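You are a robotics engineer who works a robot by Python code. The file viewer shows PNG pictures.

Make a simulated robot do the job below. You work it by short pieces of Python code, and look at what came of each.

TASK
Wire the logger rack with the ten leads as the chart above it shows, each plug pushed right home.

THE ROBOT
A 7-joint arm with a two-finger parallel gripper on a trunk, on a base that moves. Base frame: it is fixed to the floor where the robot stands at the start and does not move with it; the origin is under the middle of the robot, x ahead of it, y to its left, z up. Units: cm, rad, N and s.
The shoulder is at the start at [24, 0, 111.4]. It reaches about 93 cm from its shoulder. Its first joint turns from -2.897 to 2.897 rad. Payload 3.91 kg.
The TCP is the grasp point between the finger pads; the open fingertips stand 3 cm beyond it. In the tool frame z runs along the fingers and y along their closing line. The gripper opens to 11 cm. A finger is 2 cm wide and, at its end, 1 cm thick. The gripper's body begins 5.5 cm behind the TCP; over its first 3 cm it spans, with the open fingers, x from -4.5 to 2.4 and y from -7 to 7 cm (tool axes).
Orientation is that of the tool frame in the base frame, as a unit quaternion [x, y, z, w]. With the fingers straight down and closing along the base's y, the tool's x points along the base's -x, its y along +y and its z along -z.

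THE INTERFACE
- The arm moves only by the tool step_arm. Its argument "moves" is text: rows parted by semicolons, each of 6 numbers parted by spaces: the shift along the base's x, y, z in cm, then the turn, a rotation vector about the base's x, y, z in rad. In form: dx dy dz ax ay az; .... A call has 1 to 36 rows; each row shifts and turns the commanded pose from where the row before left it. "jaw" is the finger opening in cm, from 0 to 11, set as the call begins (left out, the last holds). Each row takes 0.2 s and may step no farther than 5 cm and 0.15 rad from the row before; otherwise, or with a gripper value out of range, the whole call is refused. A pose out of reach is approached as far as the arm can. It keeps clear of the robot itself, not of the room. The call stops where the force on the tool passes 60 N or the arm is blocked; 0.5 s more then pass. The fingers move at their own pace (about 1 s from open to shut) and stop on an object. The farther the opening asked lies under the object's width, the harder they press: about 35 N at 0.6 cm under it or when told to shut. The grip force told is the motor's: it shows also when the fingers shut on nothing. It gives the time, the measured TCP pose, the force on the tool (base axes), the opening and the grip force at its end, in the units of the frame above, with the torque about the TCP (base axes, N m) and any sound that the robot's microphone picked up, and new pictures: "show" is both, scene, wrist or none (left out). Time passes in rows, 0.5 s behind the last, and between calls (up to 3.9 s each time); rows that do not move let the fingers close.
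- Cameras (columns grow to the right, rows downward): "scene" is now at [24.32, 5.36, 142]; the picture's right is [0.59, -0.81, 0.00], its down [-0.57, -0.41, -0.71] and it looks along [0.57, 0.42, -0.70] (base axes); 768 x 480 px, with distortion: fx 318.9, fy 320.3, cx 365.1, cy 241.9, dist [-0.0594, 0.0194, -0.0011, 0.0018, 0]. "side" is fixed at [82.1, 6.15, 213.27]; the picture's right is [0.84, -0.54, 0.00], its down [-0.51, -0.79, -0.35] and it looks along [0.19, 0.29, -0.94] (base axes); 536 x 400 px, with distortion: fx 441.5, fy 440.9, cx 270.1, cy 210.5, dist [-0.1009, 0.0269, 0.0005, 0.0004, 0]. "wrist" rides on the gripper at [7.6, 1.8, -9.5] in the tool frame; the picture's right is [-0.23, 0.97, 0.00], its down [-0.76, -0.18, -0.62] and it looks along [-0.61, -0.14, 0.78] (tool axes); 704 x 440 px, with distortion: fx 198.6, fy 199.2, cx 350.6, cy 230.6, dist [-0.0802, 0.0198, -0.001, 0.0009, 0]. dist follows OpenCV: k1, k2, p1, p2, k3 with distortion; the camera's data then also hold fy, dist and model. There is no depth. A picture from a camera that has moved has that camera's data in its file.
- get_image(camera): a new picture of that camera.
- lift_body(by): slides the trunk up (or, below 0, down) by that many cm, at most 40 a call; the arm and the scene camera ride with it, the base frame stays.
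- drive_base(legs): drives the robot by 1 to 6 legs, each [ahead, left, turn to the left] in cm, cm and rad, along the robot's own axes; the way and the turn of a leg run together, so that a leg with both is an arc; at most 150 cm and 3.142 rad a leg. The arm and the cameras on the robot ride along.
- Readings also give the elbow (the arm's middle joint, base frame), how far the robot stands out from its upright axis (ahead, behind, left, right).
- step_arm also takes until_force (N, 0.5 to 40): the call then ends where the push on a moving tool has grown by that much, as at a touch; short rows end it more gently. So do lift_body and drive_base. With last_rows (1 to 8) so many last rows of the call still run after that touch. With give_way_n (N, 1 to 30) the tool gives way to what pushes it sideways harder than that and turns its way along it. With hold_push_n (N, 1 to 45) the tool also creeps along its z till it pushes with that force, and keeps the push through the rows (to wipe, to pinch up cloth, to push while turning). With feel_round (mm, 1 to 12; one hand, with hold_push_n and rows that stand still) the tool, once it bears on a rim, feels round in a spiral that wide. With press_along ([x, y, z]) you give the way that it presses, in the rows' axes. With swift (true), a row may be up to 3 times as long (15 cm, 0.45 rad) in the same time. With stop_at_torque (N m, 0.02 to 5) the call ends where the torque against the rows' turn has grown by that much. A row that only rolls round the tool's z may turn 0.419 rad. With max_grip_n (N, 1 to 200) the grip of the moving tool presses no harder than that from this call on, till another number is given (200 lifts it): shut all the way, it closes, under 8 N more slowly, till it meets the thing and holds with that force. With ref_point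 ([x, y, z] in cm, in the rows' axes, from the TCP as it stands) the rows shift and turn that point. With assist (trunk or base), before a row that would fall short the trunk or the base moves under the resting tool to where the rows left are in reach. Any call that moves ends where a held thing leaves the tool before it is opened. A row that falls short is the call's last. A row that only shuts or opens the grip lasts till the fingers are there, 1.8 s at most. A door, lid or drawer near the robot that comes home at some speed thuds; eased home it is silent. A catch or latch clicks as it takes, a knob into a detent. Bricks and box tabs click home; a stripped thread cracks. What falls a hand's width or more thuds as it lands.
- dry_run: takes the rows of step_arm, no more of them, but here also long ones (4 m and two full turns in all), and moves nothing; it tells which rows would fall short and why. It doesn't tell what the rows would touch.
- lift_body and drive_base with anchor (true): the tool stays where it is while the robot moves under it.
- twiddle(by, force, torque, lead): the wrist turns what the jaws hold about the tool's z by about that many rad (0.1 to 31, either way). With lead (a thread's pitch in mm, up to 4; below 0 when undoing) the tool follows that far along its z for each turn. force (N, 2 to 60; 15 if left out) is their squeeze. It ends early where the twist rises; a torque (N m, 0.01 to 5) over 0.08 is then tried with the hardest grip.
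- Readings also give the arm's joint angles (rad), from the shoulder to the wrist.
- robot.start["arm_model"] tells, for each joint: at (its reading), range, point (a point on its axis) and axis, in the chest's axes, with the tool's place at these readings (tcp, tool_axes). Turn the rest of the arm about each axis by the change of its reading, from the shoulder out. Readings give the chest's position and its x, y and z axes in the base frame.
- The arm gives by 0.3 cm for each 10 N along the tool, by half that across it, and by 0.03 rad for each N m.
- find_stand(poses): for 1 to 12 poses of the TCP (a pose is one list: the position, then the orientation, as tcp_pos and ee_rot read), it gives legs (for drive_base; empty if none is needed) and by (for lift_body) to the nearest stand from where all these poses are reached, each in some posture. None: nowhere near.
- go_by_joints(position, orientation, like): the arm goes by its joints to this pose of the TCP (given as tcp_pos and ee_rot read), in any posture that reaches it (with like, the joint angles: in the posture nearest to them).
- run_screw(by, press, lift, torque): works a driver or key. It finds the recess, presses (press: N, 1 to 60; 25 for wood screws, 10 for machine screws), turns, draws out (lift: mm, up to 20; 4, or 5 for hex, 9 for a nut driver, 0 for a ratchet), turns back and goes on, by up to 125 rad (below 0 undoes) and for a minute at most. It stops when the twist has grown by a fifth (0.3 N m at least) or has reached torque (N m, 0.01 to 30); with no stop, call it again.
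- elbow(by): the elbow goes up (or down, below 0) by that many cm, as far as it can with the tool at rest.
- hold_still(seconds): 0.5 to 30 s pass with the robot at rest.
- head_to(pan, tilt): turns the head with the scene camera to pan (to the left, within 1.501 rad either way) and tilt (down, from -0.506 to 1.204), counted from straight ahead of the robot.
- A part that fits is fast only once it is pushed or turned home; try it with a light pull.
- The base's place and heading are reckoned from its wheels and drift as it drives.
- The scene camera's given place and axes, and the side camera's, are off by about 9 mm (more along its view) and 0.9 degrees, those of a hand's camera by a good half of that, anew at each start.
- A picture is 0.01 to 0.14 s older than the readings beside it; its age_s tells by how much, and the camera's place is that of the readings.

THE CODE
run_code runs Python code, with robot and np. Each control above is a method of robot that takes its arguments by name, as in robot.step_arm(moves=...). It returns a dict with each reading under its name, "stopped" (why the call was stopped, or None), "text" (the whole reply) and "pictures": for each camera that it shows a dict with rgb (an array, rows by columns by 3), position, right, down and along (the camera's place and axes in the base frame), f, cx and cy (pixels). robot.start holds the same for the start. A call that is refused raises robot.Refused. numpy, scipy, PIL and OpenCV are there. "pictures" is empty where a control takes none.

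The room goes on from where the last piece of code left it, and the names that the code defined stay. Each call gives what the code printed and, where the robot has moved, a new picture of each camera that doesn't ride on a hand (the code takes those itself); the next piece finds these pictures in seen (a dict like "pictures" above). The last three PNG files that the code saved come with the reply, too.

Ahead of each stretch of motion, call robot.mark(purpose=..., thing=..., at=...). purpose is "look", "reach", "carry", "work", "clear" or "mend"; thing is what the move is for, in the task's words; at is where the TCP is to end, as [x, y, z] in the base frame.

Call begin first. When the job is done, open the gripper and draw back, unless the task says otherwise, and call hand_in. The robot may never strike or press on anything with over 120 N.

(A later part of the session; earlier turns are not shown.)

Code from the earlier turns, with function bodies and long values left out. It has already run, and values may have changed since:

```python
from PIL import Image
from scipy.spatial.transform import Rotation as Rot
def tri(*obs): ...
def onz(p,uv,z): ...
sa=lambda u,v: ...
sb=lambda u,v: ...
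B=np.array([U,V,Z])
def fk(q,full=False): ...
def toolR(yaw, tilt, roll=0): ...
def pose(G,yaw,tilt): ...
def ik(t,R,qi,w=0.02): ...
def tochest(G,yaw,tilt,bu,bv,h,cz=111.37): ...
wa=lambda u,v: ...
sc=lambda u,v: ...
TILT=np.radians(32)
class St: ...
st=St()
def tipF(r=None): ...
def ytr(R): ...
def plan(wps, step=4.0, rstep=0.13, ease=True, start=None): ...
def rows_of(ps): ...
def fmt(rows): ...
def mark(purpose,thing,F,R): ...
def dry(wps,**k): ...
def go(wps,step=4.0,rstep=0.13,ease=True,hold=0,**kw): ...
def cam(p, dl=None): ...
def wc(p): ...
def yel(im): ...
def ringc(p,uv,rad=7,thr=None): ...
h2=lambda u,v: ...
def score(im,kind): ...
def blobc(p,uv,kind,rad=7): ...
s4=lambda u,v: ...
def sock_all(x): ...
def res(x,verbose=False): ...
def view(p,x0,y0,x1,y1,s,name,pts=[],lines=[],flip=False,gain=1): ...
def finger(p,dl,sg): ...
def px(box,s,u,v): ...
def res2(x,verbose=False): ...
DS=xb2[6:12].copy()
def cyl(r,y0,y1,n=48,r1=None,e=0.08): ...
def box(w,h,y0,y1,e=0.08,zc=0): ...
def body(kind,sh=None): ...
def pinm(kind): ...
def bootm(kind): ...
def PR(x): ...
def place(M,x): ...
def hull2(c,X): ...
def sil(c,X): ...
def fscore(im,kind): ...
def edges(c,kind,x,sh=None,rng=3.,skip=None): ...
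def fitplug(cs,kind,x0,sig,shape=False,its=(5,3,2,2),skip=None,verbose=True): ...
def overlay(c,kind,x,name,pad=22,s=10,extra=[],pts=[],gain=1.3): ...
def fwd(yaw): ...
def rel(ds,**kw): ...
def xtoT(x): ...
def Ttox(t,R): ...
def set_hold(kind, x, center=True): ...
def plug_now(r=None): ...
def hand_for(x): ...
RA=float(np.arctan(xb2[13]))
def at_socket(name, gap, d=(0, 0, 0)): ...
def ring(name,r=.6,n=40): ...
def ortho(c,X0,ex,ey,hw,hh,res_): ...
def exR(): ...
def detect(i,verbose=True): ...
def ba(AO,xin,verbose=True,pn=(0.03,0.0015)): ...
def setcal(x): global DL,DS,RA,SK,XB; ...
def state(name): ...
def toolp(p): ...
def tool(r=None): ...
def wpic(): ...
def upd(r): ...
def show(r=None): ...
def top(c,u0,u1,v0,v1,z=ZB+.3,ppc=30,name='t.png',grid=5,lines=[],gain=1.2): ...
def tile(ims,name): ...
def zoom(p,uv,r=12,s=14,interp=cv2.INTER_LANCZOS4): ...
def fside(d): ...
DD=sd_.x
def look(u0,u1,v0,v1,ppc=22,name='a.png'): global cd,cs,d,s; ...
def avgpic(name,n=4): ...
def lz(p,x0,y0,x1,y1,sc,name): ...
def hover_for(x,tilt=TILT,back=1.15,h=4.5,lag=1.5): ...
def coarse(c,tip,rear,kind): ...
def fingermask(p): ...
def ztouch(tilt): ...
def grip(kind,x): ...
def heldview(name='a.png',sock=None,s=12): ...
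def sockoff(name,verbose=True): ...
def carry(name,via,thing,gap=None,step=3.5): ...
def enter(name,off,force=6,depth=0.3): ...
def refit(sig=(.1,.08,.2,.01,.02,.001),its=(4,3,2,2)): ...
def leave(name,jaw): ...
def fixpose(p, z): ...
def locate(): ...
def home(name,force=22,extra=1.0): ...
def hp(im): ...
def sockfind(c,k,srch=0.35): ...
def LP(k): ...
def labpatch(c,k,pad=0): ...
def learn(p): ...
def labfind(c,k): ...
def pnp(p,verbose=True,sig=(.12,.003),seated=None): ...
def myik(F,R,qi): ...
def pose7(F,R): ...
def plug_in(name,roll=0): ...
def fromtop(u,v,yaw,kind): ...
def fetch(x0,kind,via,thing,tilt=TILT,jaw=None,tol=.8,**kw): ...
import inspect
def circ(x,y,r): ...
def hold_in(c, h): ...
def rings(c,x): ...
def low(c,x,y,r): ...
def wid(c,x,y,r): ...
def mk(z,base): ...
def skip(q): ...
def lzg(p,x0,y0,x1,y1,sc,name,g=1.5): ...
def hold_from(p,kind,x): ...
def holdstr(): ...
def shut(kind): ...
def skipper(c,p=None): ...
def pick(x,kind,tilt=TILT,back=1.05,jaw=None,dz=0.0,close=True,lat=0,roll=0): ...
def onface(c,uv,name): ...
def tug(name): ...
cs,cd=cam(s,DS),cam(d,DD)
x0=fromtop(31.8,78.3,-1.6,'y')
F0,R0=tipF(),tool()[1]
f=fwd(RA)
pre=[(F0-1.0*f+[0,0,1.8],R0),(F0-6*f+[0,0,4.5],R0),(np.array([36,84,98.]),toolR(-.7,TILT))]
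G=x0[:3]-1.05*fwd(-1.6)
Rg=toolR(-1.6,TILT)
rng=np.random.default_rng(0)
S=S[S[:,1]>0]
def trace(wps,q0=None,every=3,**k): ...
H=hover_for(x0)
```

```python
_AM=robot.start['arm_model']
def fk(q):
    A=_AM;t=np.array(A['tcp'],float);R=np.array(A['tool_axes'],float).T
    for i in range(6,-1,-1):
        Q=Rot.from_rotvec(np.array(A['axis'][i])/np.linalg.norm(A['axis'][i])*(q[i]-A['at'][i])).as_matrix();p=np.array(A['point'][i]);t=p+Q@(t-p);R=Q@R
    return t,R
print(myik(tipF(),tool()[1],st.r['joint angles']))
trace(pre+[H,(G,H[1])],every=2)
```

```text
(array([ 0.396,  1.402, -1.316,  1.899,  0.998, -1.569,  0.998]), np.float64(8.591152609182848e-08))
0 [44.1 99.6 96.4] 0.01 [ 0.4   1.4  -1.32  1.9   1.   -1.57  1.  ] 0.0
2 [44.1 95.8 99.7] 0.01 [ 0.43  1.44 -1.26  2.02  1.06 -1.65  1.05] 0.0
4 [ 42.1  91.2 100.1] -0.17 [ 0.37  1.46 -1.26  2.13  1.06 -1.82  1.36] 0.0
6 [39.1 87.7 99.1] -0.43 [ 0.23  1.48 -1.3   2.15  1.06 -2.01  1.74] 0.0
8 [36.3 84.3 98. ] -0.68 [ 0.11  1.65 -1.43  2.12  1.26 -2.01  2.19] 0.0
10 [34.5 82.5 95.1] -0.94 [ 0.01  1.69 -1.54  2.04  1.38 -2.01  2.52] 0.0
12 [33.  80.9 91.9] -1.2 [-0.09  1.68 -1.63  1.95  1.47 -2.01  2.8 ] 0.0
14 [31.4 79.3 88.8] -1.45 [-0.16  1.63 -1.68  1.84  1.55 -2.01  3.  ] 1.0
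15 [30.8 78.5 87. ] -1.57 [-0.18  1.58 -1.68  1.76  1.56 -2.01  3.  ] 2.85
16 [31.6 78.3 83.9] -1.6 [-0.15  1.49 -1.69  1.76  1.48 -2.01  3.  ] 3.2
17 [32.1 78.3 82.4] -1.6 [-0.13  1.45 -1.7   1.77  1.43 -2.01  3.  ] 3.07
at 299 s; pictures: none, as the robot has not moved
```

```python
def sols(G,Rg,n=120):
    rng=np.random.default_rng(0);S=[]
    for i in range(n):
        qi=np.array([rng.uniform(-1,2),rng.uniform(-1,2),rng.uniform(-2.5,1),rng.uniform(.5,2.4),rng.uniform(-2.8,2.8),rng.uniform(-2,2),rng.uniform(-2.8,2.8)])
        q,e=myik(G,Rg,qi)
        if e<.02: S.append(q)
    S=np.array(S)
    if len(S)==0: print('none');return
    S=S[np.lexsort((S[:,2],S[:,5]>0))];last=None
    for q in S:
        if last is None or abs(q-last).max()>.15: print(np.round(q,2));last=q
sols(G,Rg)
print('orange U');sols(np.array([-7,70,82.2]),toolR(.3,np.radians(10)),60)
```

```text
[ 1.27 -0.81 -2.01  1.81 -1.46 -2.01  1.34]
[ 1.19 -1.01 -1.8   1.81 -1.62 -1.8   1.34]
[-1.87  0.81  1.13  1.81 -1.46 -2.01  1.34]
[-1.98  1.16  1.48  1.81 -1.75 -1.65  1.36]
[-0.44  2.07 -2.33  1.81 -1.15  1.35 -0.06]
[-0.29  1.89 -2.1   1.81 -1.33  1.56  0.01]
[ 1.27 -0.81 -2.01  1.81  1.68  2.01 -1.8 ]
[-0.24  1.8  -2.    1.81 -1.41  1.66  0.04]
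[-0.19  1.65 -1.86  1.81 -1.53  1.82  0.05]
[ 1.2  -0.98 -1.83  1.81  1.54  1.83 -1.8 ]
[-0.16  1.53 -1.77  1.81 -1.63  1.94  0.05]
[ 1.18 -1.06 -1.75  1.81  1.47  1.75 -1.8 ]
[-0.15  1.47 -1.72  1.81 -1.68  2.01  0.04]
[ 1.16 -1.15 -1.67  1.81  1.41  1.66 -1.79]
[-1.87  0.81  1.13  1.81  1.68  2.01 -1.8 ]
[-1.97  1.11  1.44  1.81  1.44  1.7  -1.79]
orange U
[ 1.28 -0.91 -2.57  1.28 -0.6  -1.9   0.5 ]
[ 1.18 -0.98 -2.36  1.28 -0.77 -1.83  0.41]
[-1.04  1.91 -2.26  1.28  1.96 -1.04  1.46]
[ 1.11 -1.05 -2.2   1.28 -0.91 -1.76  0.35]
[-0.97  1.8  -2.07  1.28  1.77 -1.16  1.5 ]
[ 1.04 -1.15 -2.01  1.28 -1.08 -1.66  0.28]
[-0.92  1.68 -1.88  1.28  1.59 -1.29  1.51]
[-0.88  1.51 -1.65  1.28  1.36 -1.46  1.5 ]
[-0.88  1.38 -1.47  1.28  1.18 -1.59  1.46]
[-0.91  1.24 -1.28  1.28  0.99 -1.72  1.39]
[-1.03  1.03 -0.92  1.28  0.64 -1.88  1.23]
[-1.1   0.97 -0.76  1.28  0.5  -1.93  1.15]
[-1.23  0.89 -0.51  1.28  0.27 -1.98  1.02]
[-1.36  0.85 -0.29  1.28  0.09 -2.    0.91]
[-1.77  0.87  0.4   1.28 -0.46 -1.94  0.58]
[-1.97  0.98  0.79  1.28 -0.78 -1.83  0.41]
[-2.15  1.26  1.31  1.28 -1.24 -1.55  0.24]
[ 2.19 -1.15  2.01  1.28  0.85 -1.79  1.33]
[ 2.05 -0.97  2.38  1.28  0.5  -1.93  1.15]
[ 1.28 -0.91 -2.57  1.28  2.54  1.9  -2.64]
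[-1.04  1.91 -2.26  1.28 -1.19  1.04 -1.68]
[ 1.04 -1.15 -2.01  1.28  2.06  1.66 -2.86]
[-0.92  1.69 -1.9   1.28 -1.53  1.28 -1.63]
[-0.89  1.59 -1.75  1.28 -1.68  1.39 -1.63]
[-0.88  1.4  -1.51  1.28 -1.92  1.57 -1.67]
[-0.94  1.17 -1.17  1.28 -2.25  1.77 -1.79]
[-1.23  0.89 -0.51  1.28 -2.86  1.98 -2.12]
[-1.63  0.84  0.17  1.28  2.86  1.98 -2.46]
[-1.92  0.94  0.68  1.28  2.45  1.87 -2.69]
at 299 s; pictures: none, as the robot has not moved
```

```python
def jpath(q1,q2,n=10):
    r=st.r;Cx=np.array(r['chest axes']).T;c=np.array(r['chest position'])
    for s_ in np.linspace(0,1,n+1):
        t,R=fk(q1+(q2-q1)*s_);t=B@(Cx@t+c);R=B@Cx@R
        print(round(s_,1),'F',np.round(t+3*R[:,2]),'cam',np.round(t+R@np.array([9,2,-9.5])),'wrist',np.round(t-20.5*R[:,2]))
P1=(np.array([42,88,103.]),toolR(0,TILT));q1,e1=myik(*P1,st.r['joint angles'])
P2=(np.array([29,78.3,95.]),toolR(-1.6,TILT));q2,e2=myik(*P2,[-0.25,1.85,-2.0,1.81,-1.35,1.65,0.03]);print(q1,e1,q2,e2)
jpath(q1,q2)
qq=trace([H,(G,H[1]),(G+[-1,-2,5],H[1]),(np.array([24,64,89.]),toolR(-1.5,TILT)),(np.array([36,66,85.]),toolR(-1.2,TILT)),(np.array([44,78,88.]),toolR(-.6,TILT)),(np.array([49,96,96.5]),toolR(0,TILT))],q0=q2,start=(P2[0]-3*P2[1][:,2],P2[1]))
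```

```text
[ 0.437  1.481 -1.174  2.223  1.179 -1.798  1.237] 1.0278834030605076e-05 [-0.267  1.999 -1.848  1.763 -1.198  1.799 -0.029] 4.961238229173753e-06
0.0 F [ 42.  88. 103.] cam [ 40.  74. 109.] wrist [ 42.  76. 123.]
0.1 F [ 33.  94. 107.] cam [ 36.  79. 108.] wrist [ 39.  77. 122.]
0.2 F [ 25.  96. 113.] cam [ 31.  83. 108.] wrist [ 36.  77. 121.]
0.3 F [ 16.  94. 117.] cam [ 27.  86. 110.] wrist [ 33.  78. 120.]
0.4 F [  9.  88. 119.] cam [ 22.  87. 111.] wrist [ 30.  78. 119.]
0.5 F [  4.  80. 117.] cam [ 17.  86. 112.] wrist [ 27.  78. 118.]
0.6 F [  3.  72. 111.] cam [ 13.  84. 111.] wrist [ 25.  79. 117.]
0.7 F [  6.  68. 103.] cam [ 10.  81. 109.] wrist [ 23.  79. 116.]
0.8 F [13. 68. 96.] cam [ 10.  79. 106.] wrist [ 20.  79. 115.]
0.9 F [21. 72. 93.] cam [ 12.  79. 102.] wrist [ 18.  79. 115.]
1.0 F [29. 78. 95.] cam [ 15.  81. 101.] wrist [ 17.  79. 115.]
0 [29.  78.3 95. ] -1.6 [-0.27  2.   -1.85  1.76 -1.2   1.8  -0.03] 0.0
3 [30.9 78.3 86. ] -1.6 [-0.27  1.88 -1.97  1.8  -1.33  1.68  0.02] 0.0
6 [29.9 74.3 87.7] -1.58 [-0.28  1.91 -1.93  1.9  -1.28  1.69  0.11] 0.0
9 [24.8 64.7 88.8] -1.49 [-0.46  1.91 -1.87  2.01 -1.19  1.69  0.31] 0.0
12 [34.5 65.8 85.5] -1.23 [-0.24  1.94 -1.94  2.32 -1.43  1.6   0.16] 0.0
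15 [40.4 72.6 86.6] -0.87 [ 0.02  2.06 -1.96  2.44 -1.7   1.49 -0.3 ] 0.0
18 [44.8 81.  89.4] -0.5 [ 0.33  2.16 -1.91  2.42 -1.9   1.24 -0.87] 0.0
21 [47.7 91.2 94.3] -0.16 [ 0.54  2.16 -1.82  2.19 -1.83  0.97 -1.55] 0.0
at 299 s; pictures: none, as the robot has not moved
```

```python
P1=(np.array([42,86,103.]),toolR(0,TILT))
wp=leave('A',2.65)+[P1];go(wp)
P2=(np.array([29,78.3,93.]),toolR(-1.6,TILT));q2,e2=myik(*P2,q2)
mark('reach','free plug of the CH 1 lead',*H)
pos,ori=pose7(*P2);r=upd(robot.go_by_joints(position=pos,orientation=ori,like=[float(v) for v in q2]));show()
x=fetch(x0,'y',[],'free plug of the CH 1 lead');print(x)
Image.fromarray(st.W[-2]['rgb']).resize((1408,880),Image.LANCZOS).save('a.png')
```

```text
#131 F [44.13 99.72 96.32] ytr [0.007 0.567 0.   ] f [0.3 0.3 0.1] w 2.65 g 0.0 q [ 0.4   1.4  -1.32  1.9   1.   -1.57  1.  ] ez 106 
#132 F [ 41.94  85.76 103.  ] ytr [-0.001  0.554 -0.003] f [-0.1  0.3 -0.3] w 2.65 g 0.0 q [ 0.46  1.49 -1.17  2.29  1.21 -1.82  1.29] ez 110 
#133 F [28.78 78.33 93.1 ] ytr [-1.6    0.559 -0.004] f [ 0.2  0.1 -0.3] w 2.65 g 0.1 q [-0.28  1.96 -1.87  1.76 -1.22  1.78 -0.02] ez 124 
#134 F [30.65 78.3  86.89] ytr [-1.601  0.561  0.004] f [ 0.5 -0.6  0.1] w 2.65 g 0.0 q [-0.26  1.89 -1.95  1.81 -1.32  1.7   0.02] ez 121 
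   pnp ADC ch1* CH2 ch2* ch3* [ 0.1   0.2  -0.08] sd [0.07 0.06 0.09] res 0.25
fit [33.489 78.228 82.68  -1.58  -0.    -0.   ] n [66] med 0.1
[33.489 78.228 82.68  -1.58  -0.    -0.   ]
at 308 s; pictures: scene, side, b.png, a.png
```

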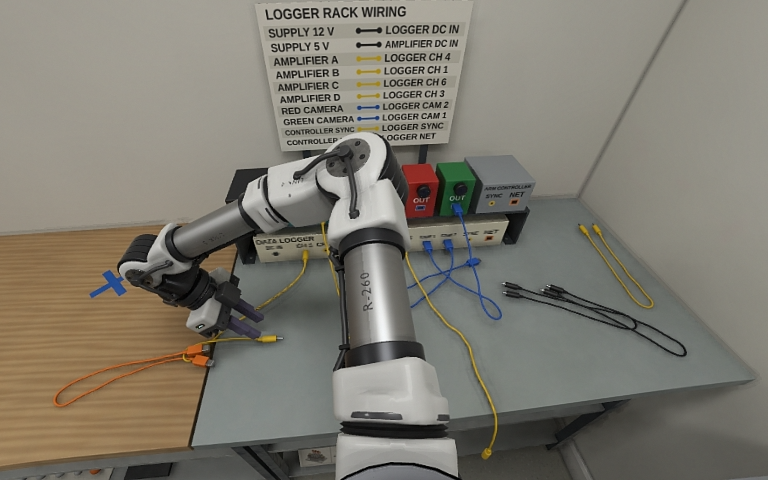

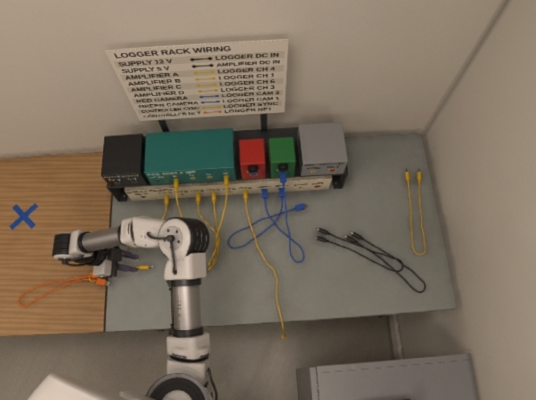

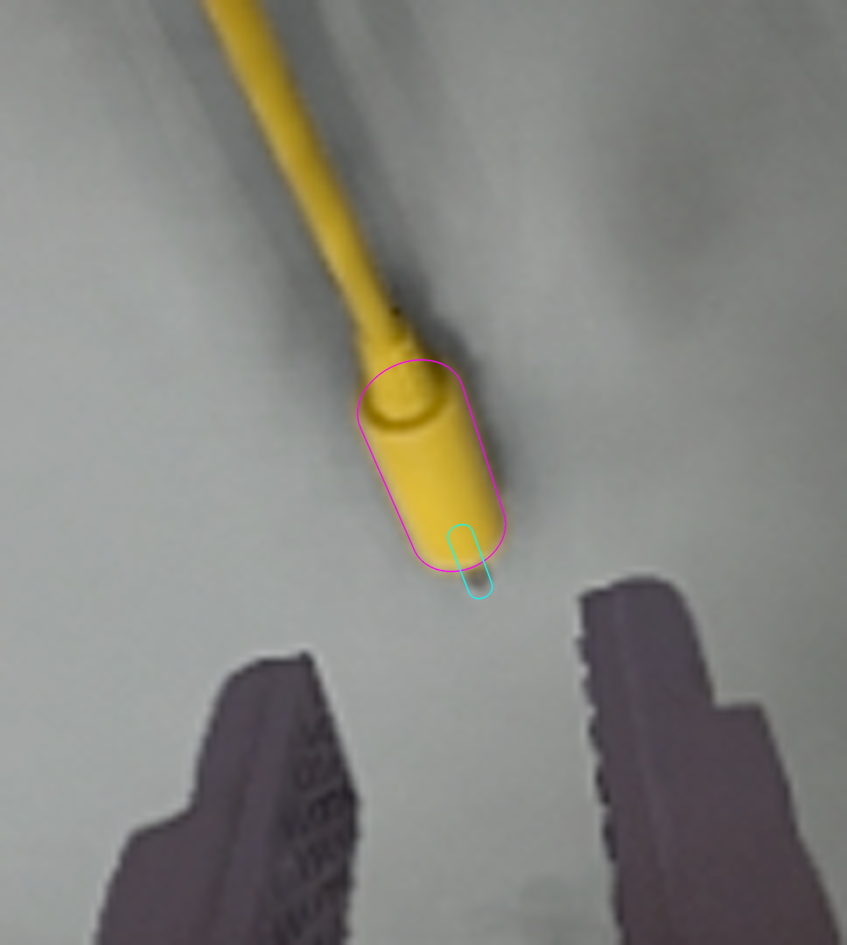

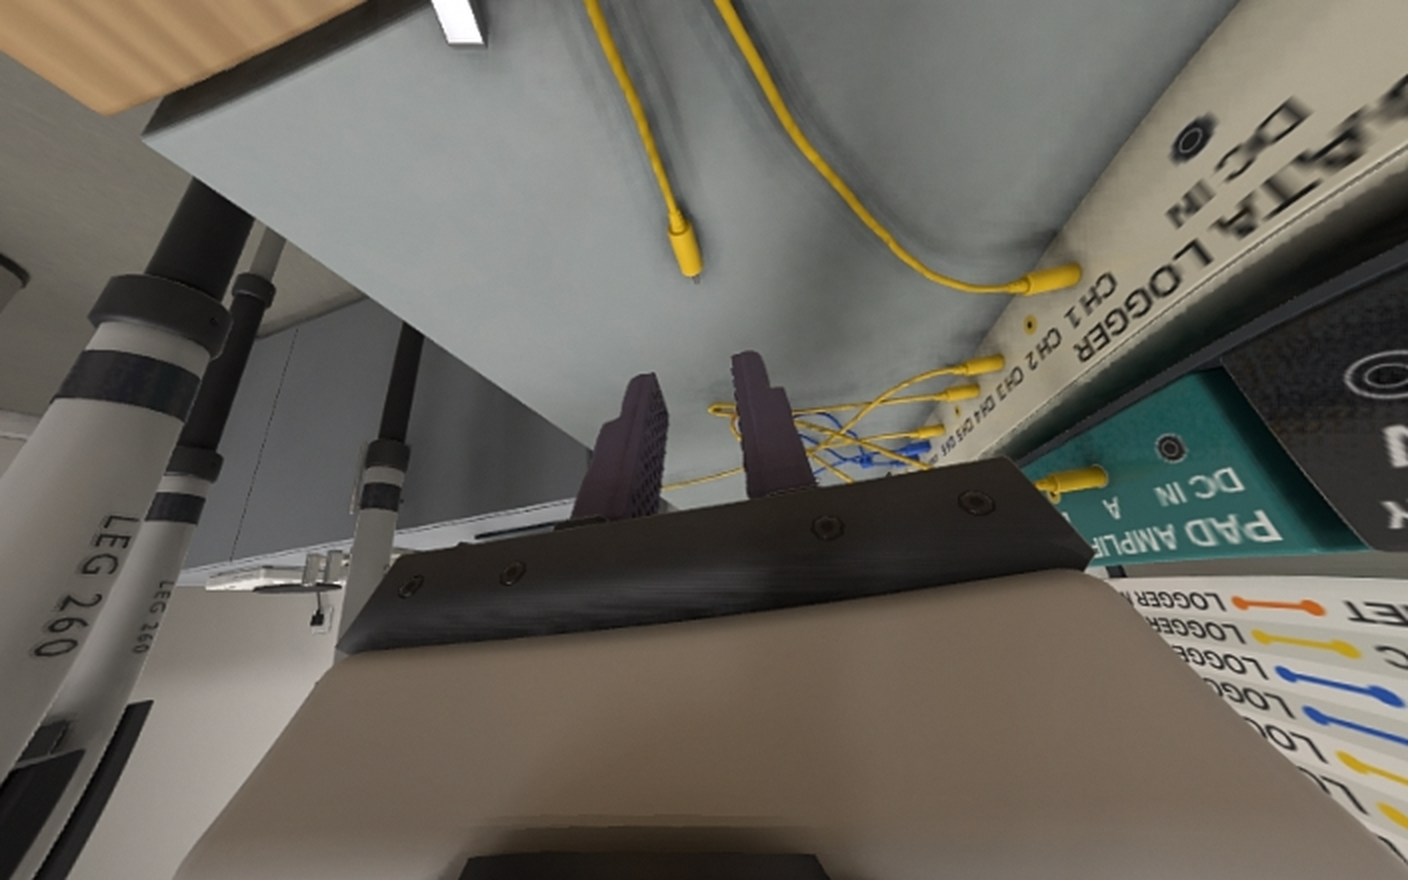

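```python
pick(x,'y')
F0=tipF();Rp=tool()[1]
wp=[(F0+[-.5,-.5,3.5],Rp),(np.array([29,69.5,88.5]),toolR(-1.75,TILT)),(np.array([22.5,62,88.]),toolR(-1.85,TILT))]
t=dry(wp,step=2.5);print(t)
if t=='every row is in reach':
    mark('carry','yellow lead (unhook it from the orange plug)',*wp[-1]);go(wp,step=2.5)
s=avgpic('scene',4);d=avgpic('side',4);cs,cd=cam(s,DS),cam(d,DD)
lzg(s,120,290,280,440,8,'a.png',1.1);lzg(d,50,235,160,335,11,'b.png',1.1);Image.fromarray(st.p['rgb']).resize((1408,880),Image.LANCZOS).save('c.png')
```

```text
#135 F [32.43 78.19 82.57] ytr [-1.584  0.561 -0.002] f [0.3 0.4 0.1] w 2.65 g 0.1 q [-0.24  1.83 -2.02  1.84 -1.4   1.64  0.03] ez 119 ['stopped in row 6: the force on the tool changed by as much a']
fit [33.504 78.16  82.716 -1.574  0.     0.   ] n [71] med 0.22
#136 F [32.44 78.19 82.57] ytr [-1.584  0.561 -0.003] f [-0.2  0.2  0.3] w 1.16 g 34.9 q [-0.24  1.83 -2.02  1.84 -1.4   1.64  0.03] ez 119 
   hold [0.   1.07 0.14]
every row is in reach
#137 F [22.38 61.96 88.02] ytr [-1.846  0.559 -0.002] f [-0.5  0.2  0.1] w 1.16 g 35.4 q [-0.49  1.86 -1.87  1.92 -1.06  1.66  0.6 ] ez 120
at 315 s; pictures: scene, side, a.png, b.png, c.png
```

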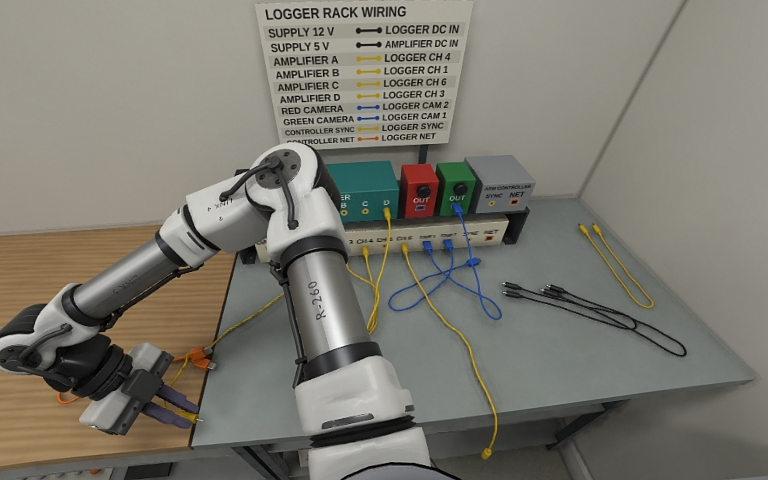

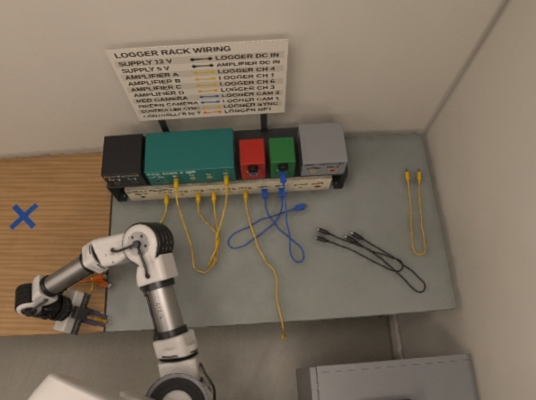

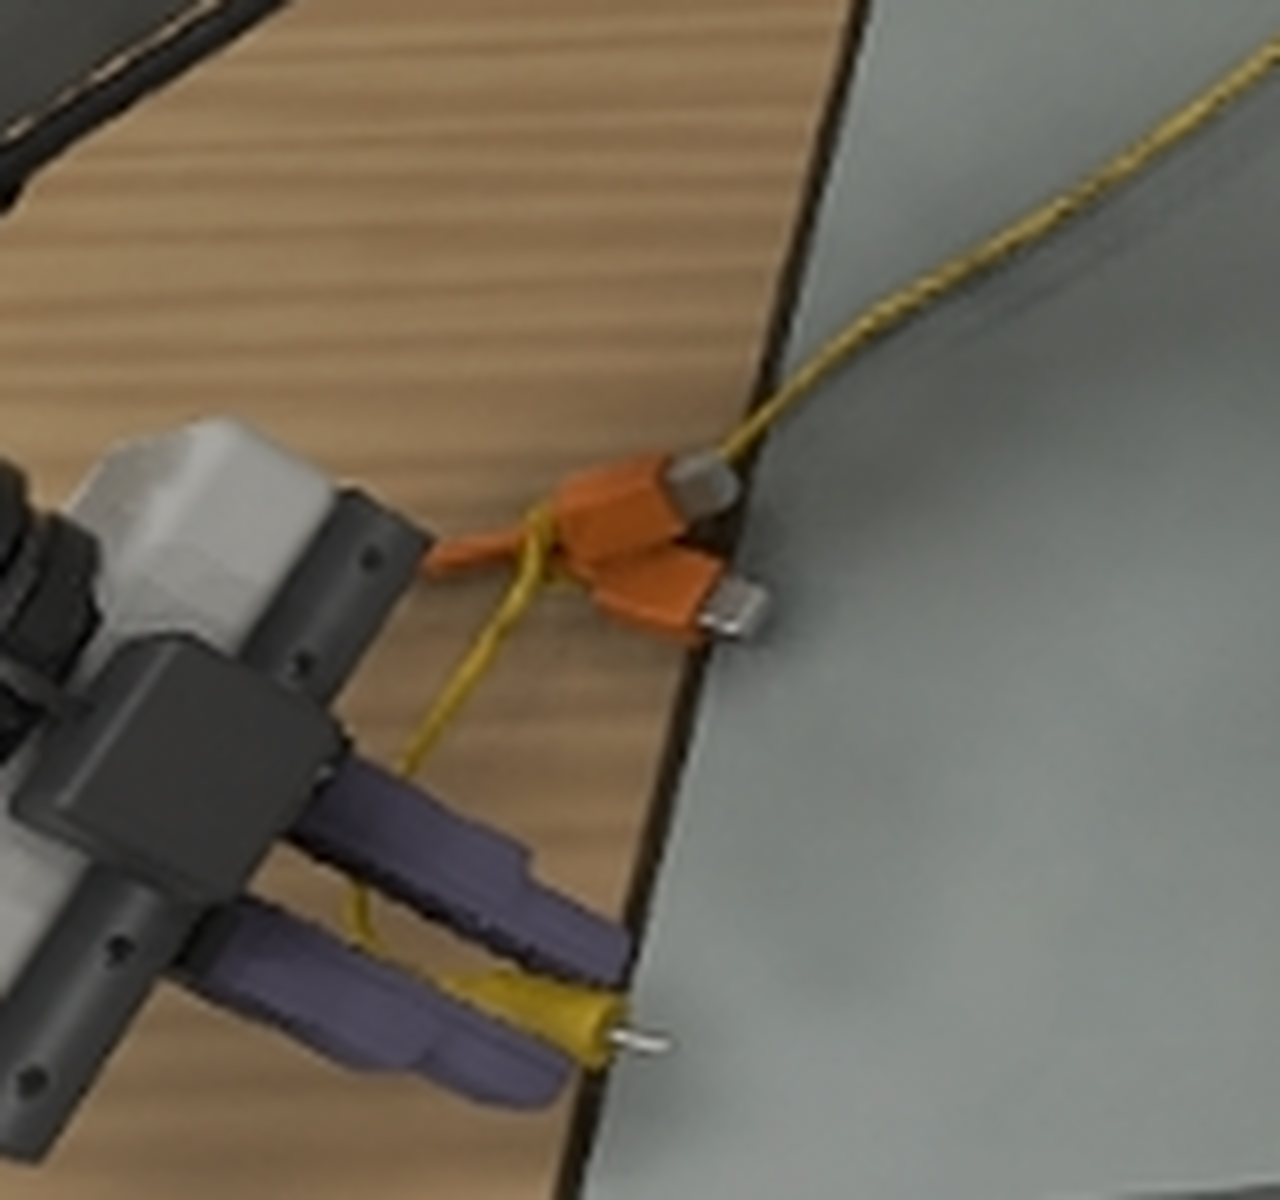

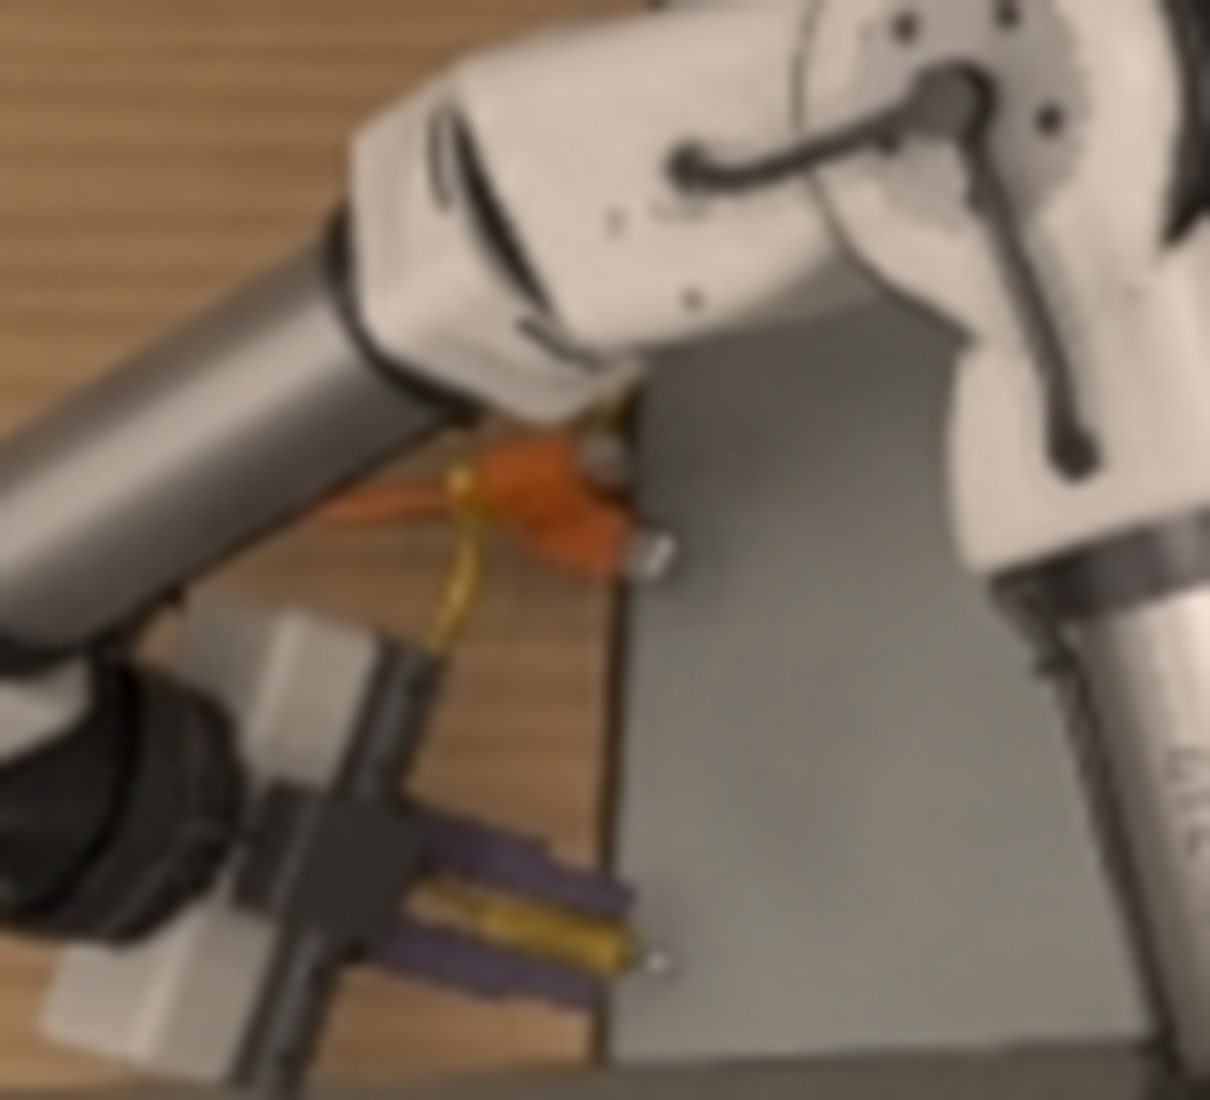

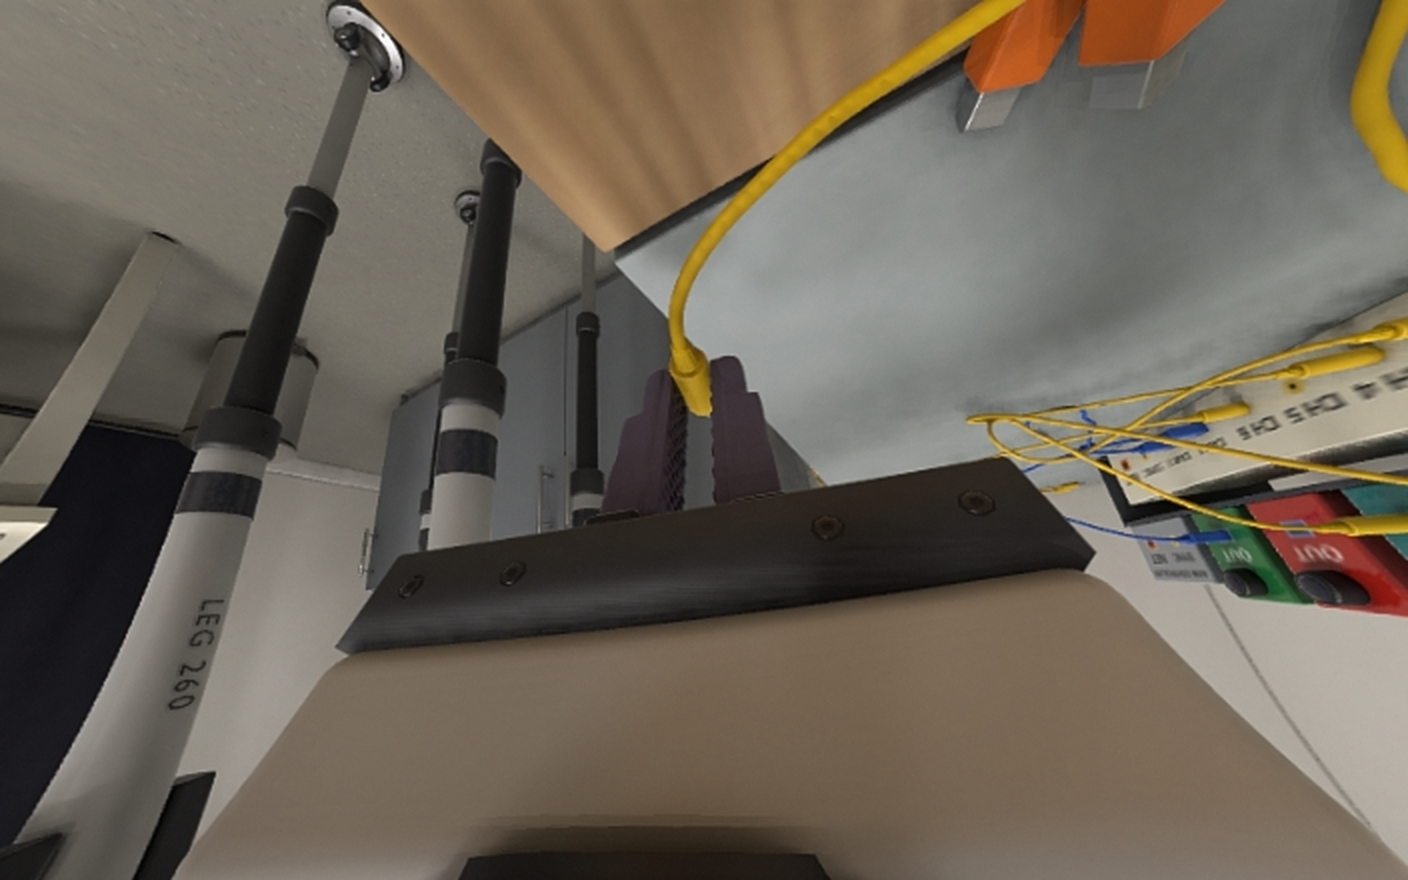

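```python
wp=[(np.array([22.5,70,94.5]),toolR(-1.7,TILT)),(np.array([23,79,97.]),toolR(-1.5,TILT)),(np.array([22.5,80.5,101.]),toolR(-1.4,TILT))]
t=dry(wp,step=2.5);print(t)
if t=='every row is in reach':
    mark('mend','yellow lead (unwind it from the orange plugs)',*wp[-1]);go(wp,step=2.5)
s=avgpic('scene',4);d=avgpic('side',4);cs,cd=cam(s,DS),cam(d,DD)
lzg(s,130,270,270,400,9,'a.png',1.1);lzg(d,50,215,160,315,11,'b.png',1.1);Image.fromarray(st.p['rgb']).resize((1408,880),Image.LANCZOS).save('c.png')
```

```text
every row is in reach
#138 F [ 22.54  80.49 100.98] ytr [-1.402  0.556 -0.003] f [-0.3 -0.4 -0.1] w 1.16 g 35.7 q [-0.41  2.   -1.76  1.57 -1.26  1.94 -0.24] ez 126
at 319 s; pictures: scene, side, a.png, b.png, c.png
```

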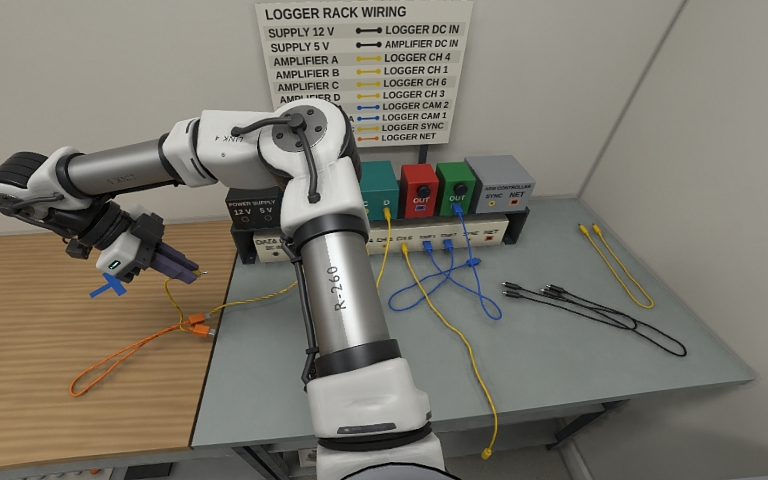

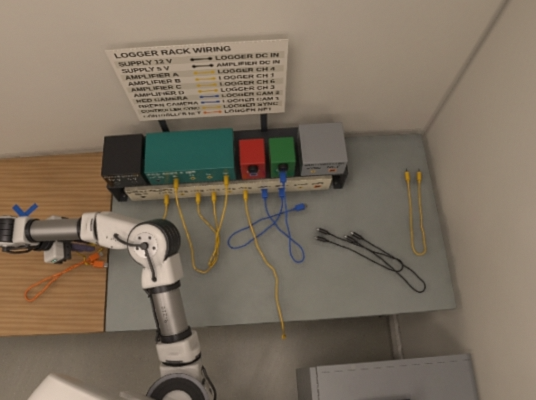

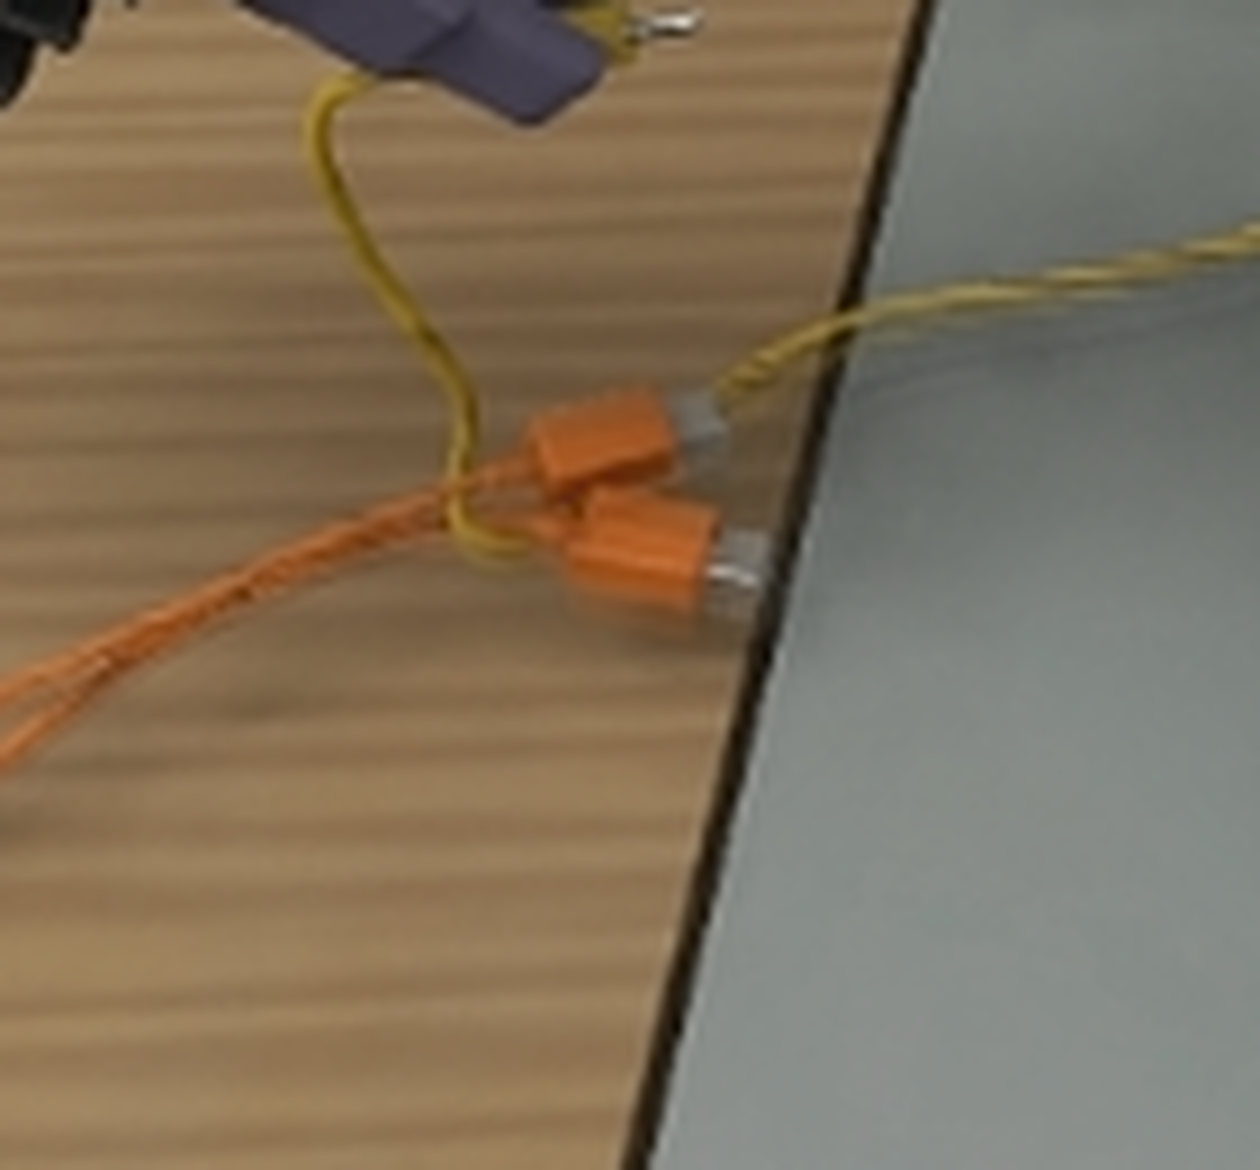

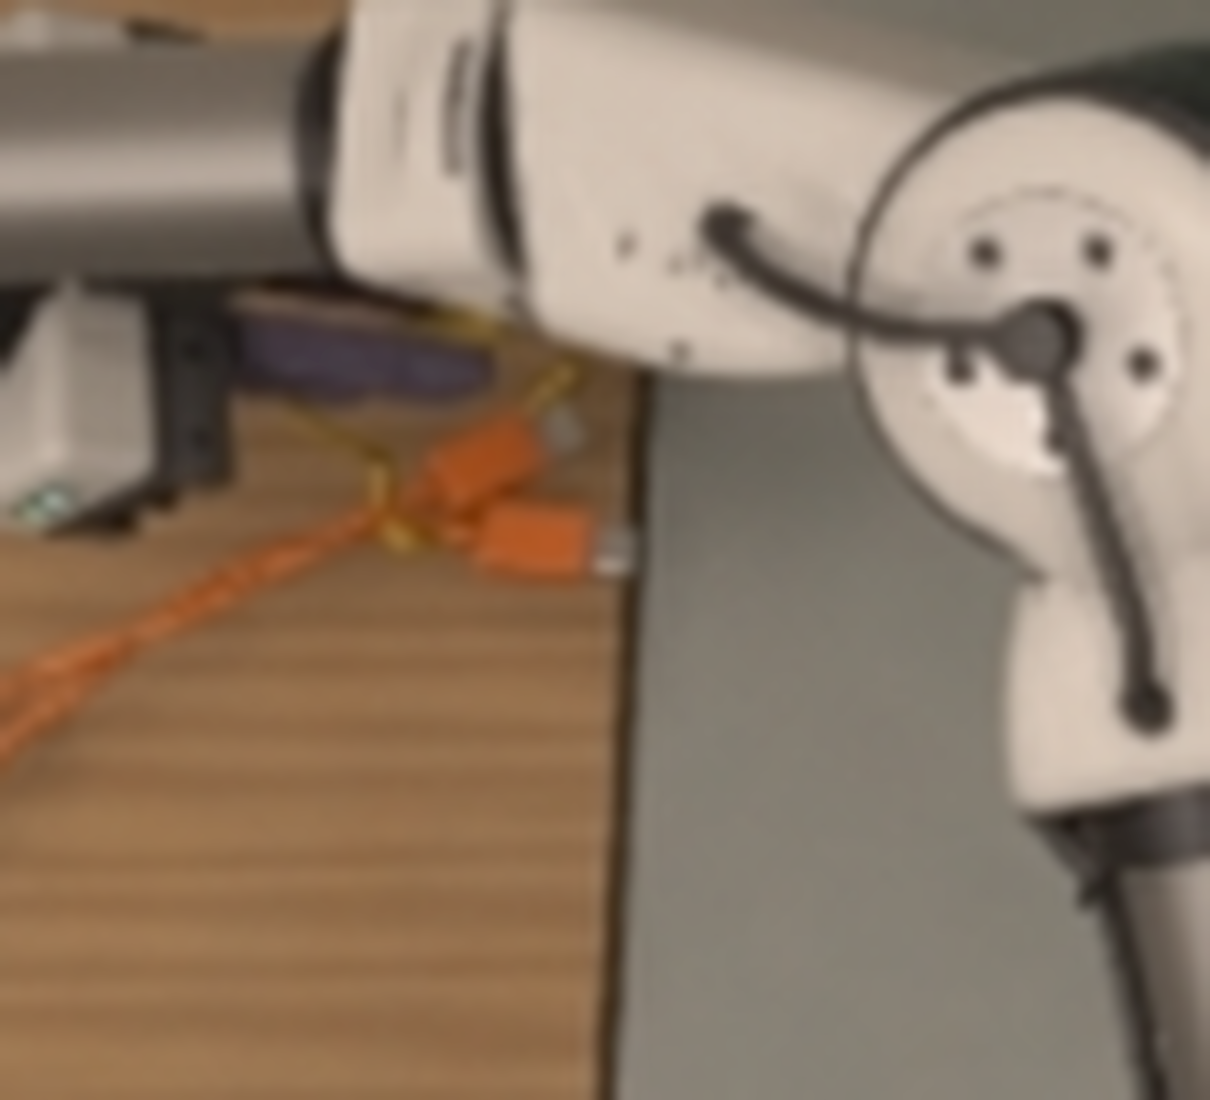

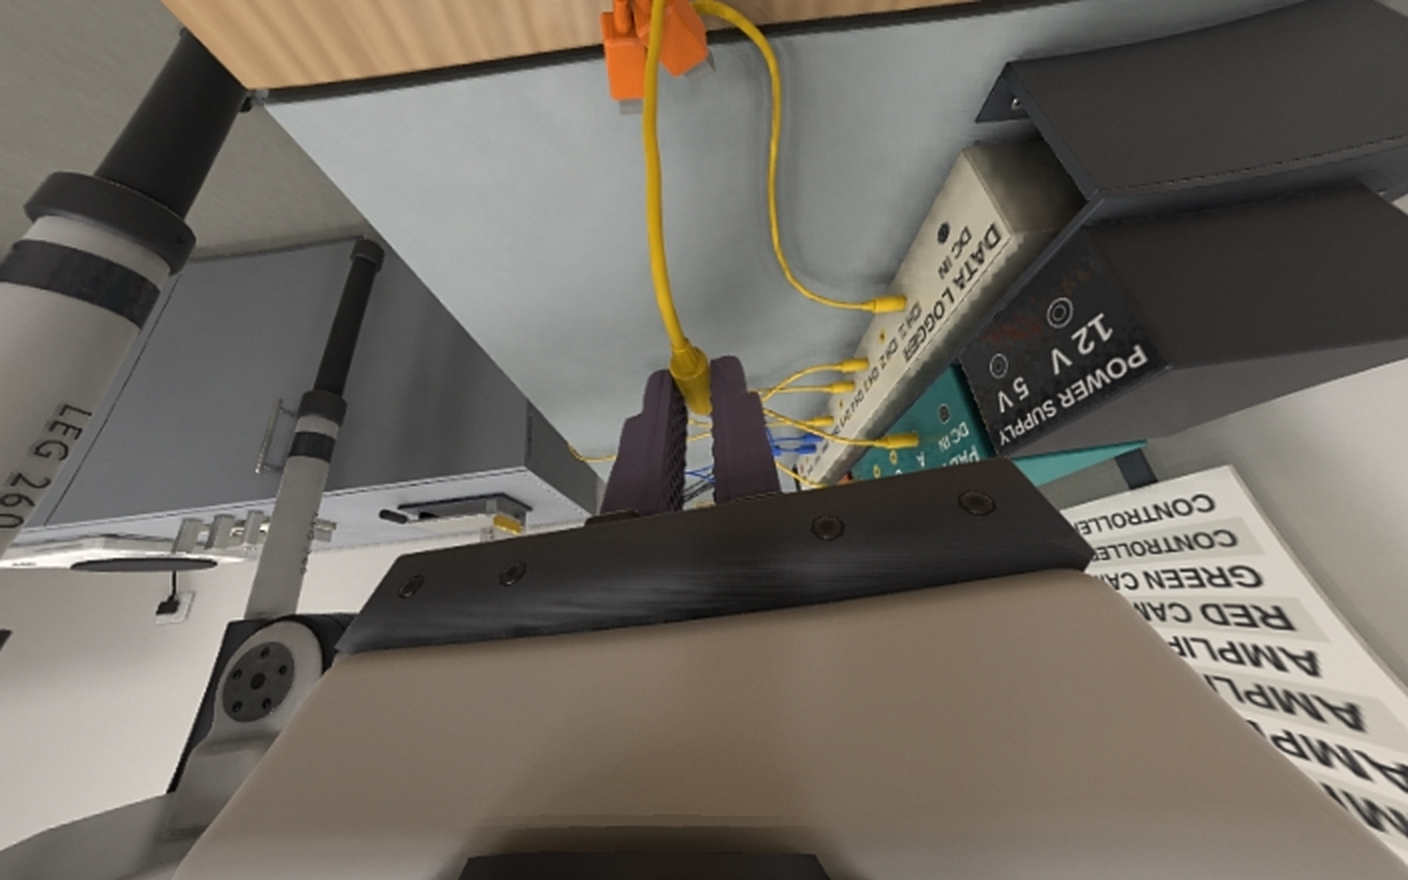

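```python
carry('B',[(np.array([33,83,100.]),toolR(-.95,TILT)),(np.array([45,89,98.5]),toolR(-.25,TILT))],'yellow lead',step=3.3)
locate();refit();print(holdstr());state('B');heldview('a.png','B')
s=avgpic('scene',4);lzg(s,130,230,370,400,5,'b.png',1.1);
```

```text
#139 F [49.11 97.66 96.37] ytr [ 0.007  0.563 -0.001] f [ 0.3  0.3 -0.2] w 1.16 g 35.2 q [ 0.59  1.78 -1.58  1.98 -1.87  1.19 -2.04] ez 119 
   plug-socket: du 0.032 gap 2.025 dz -0.019 ang [-0.003  0.003 -0.001]
   pnp 5V 5v* adc* d* RED red* green* SYNC sync* NET net* LDC ldc* ch1* CH2 ch2* ch3* ch4* CH5 ch5* ch6* LSYNC LNET [-0.01 -0.11 -0.12] sd [0.01 0.01 0.01] res 0.47
   refit delta [ 0.121 -0.03  -0.053  0.006 -0.003 -0.   ]
[0.12 1.04 0.09]
   plug-socket: du 0.145 gap 2.162 dz -0.197 ang [ 0.003 -0.002 -0.001]
at 323 s; pictures: scene, side, a.png, b.png
```

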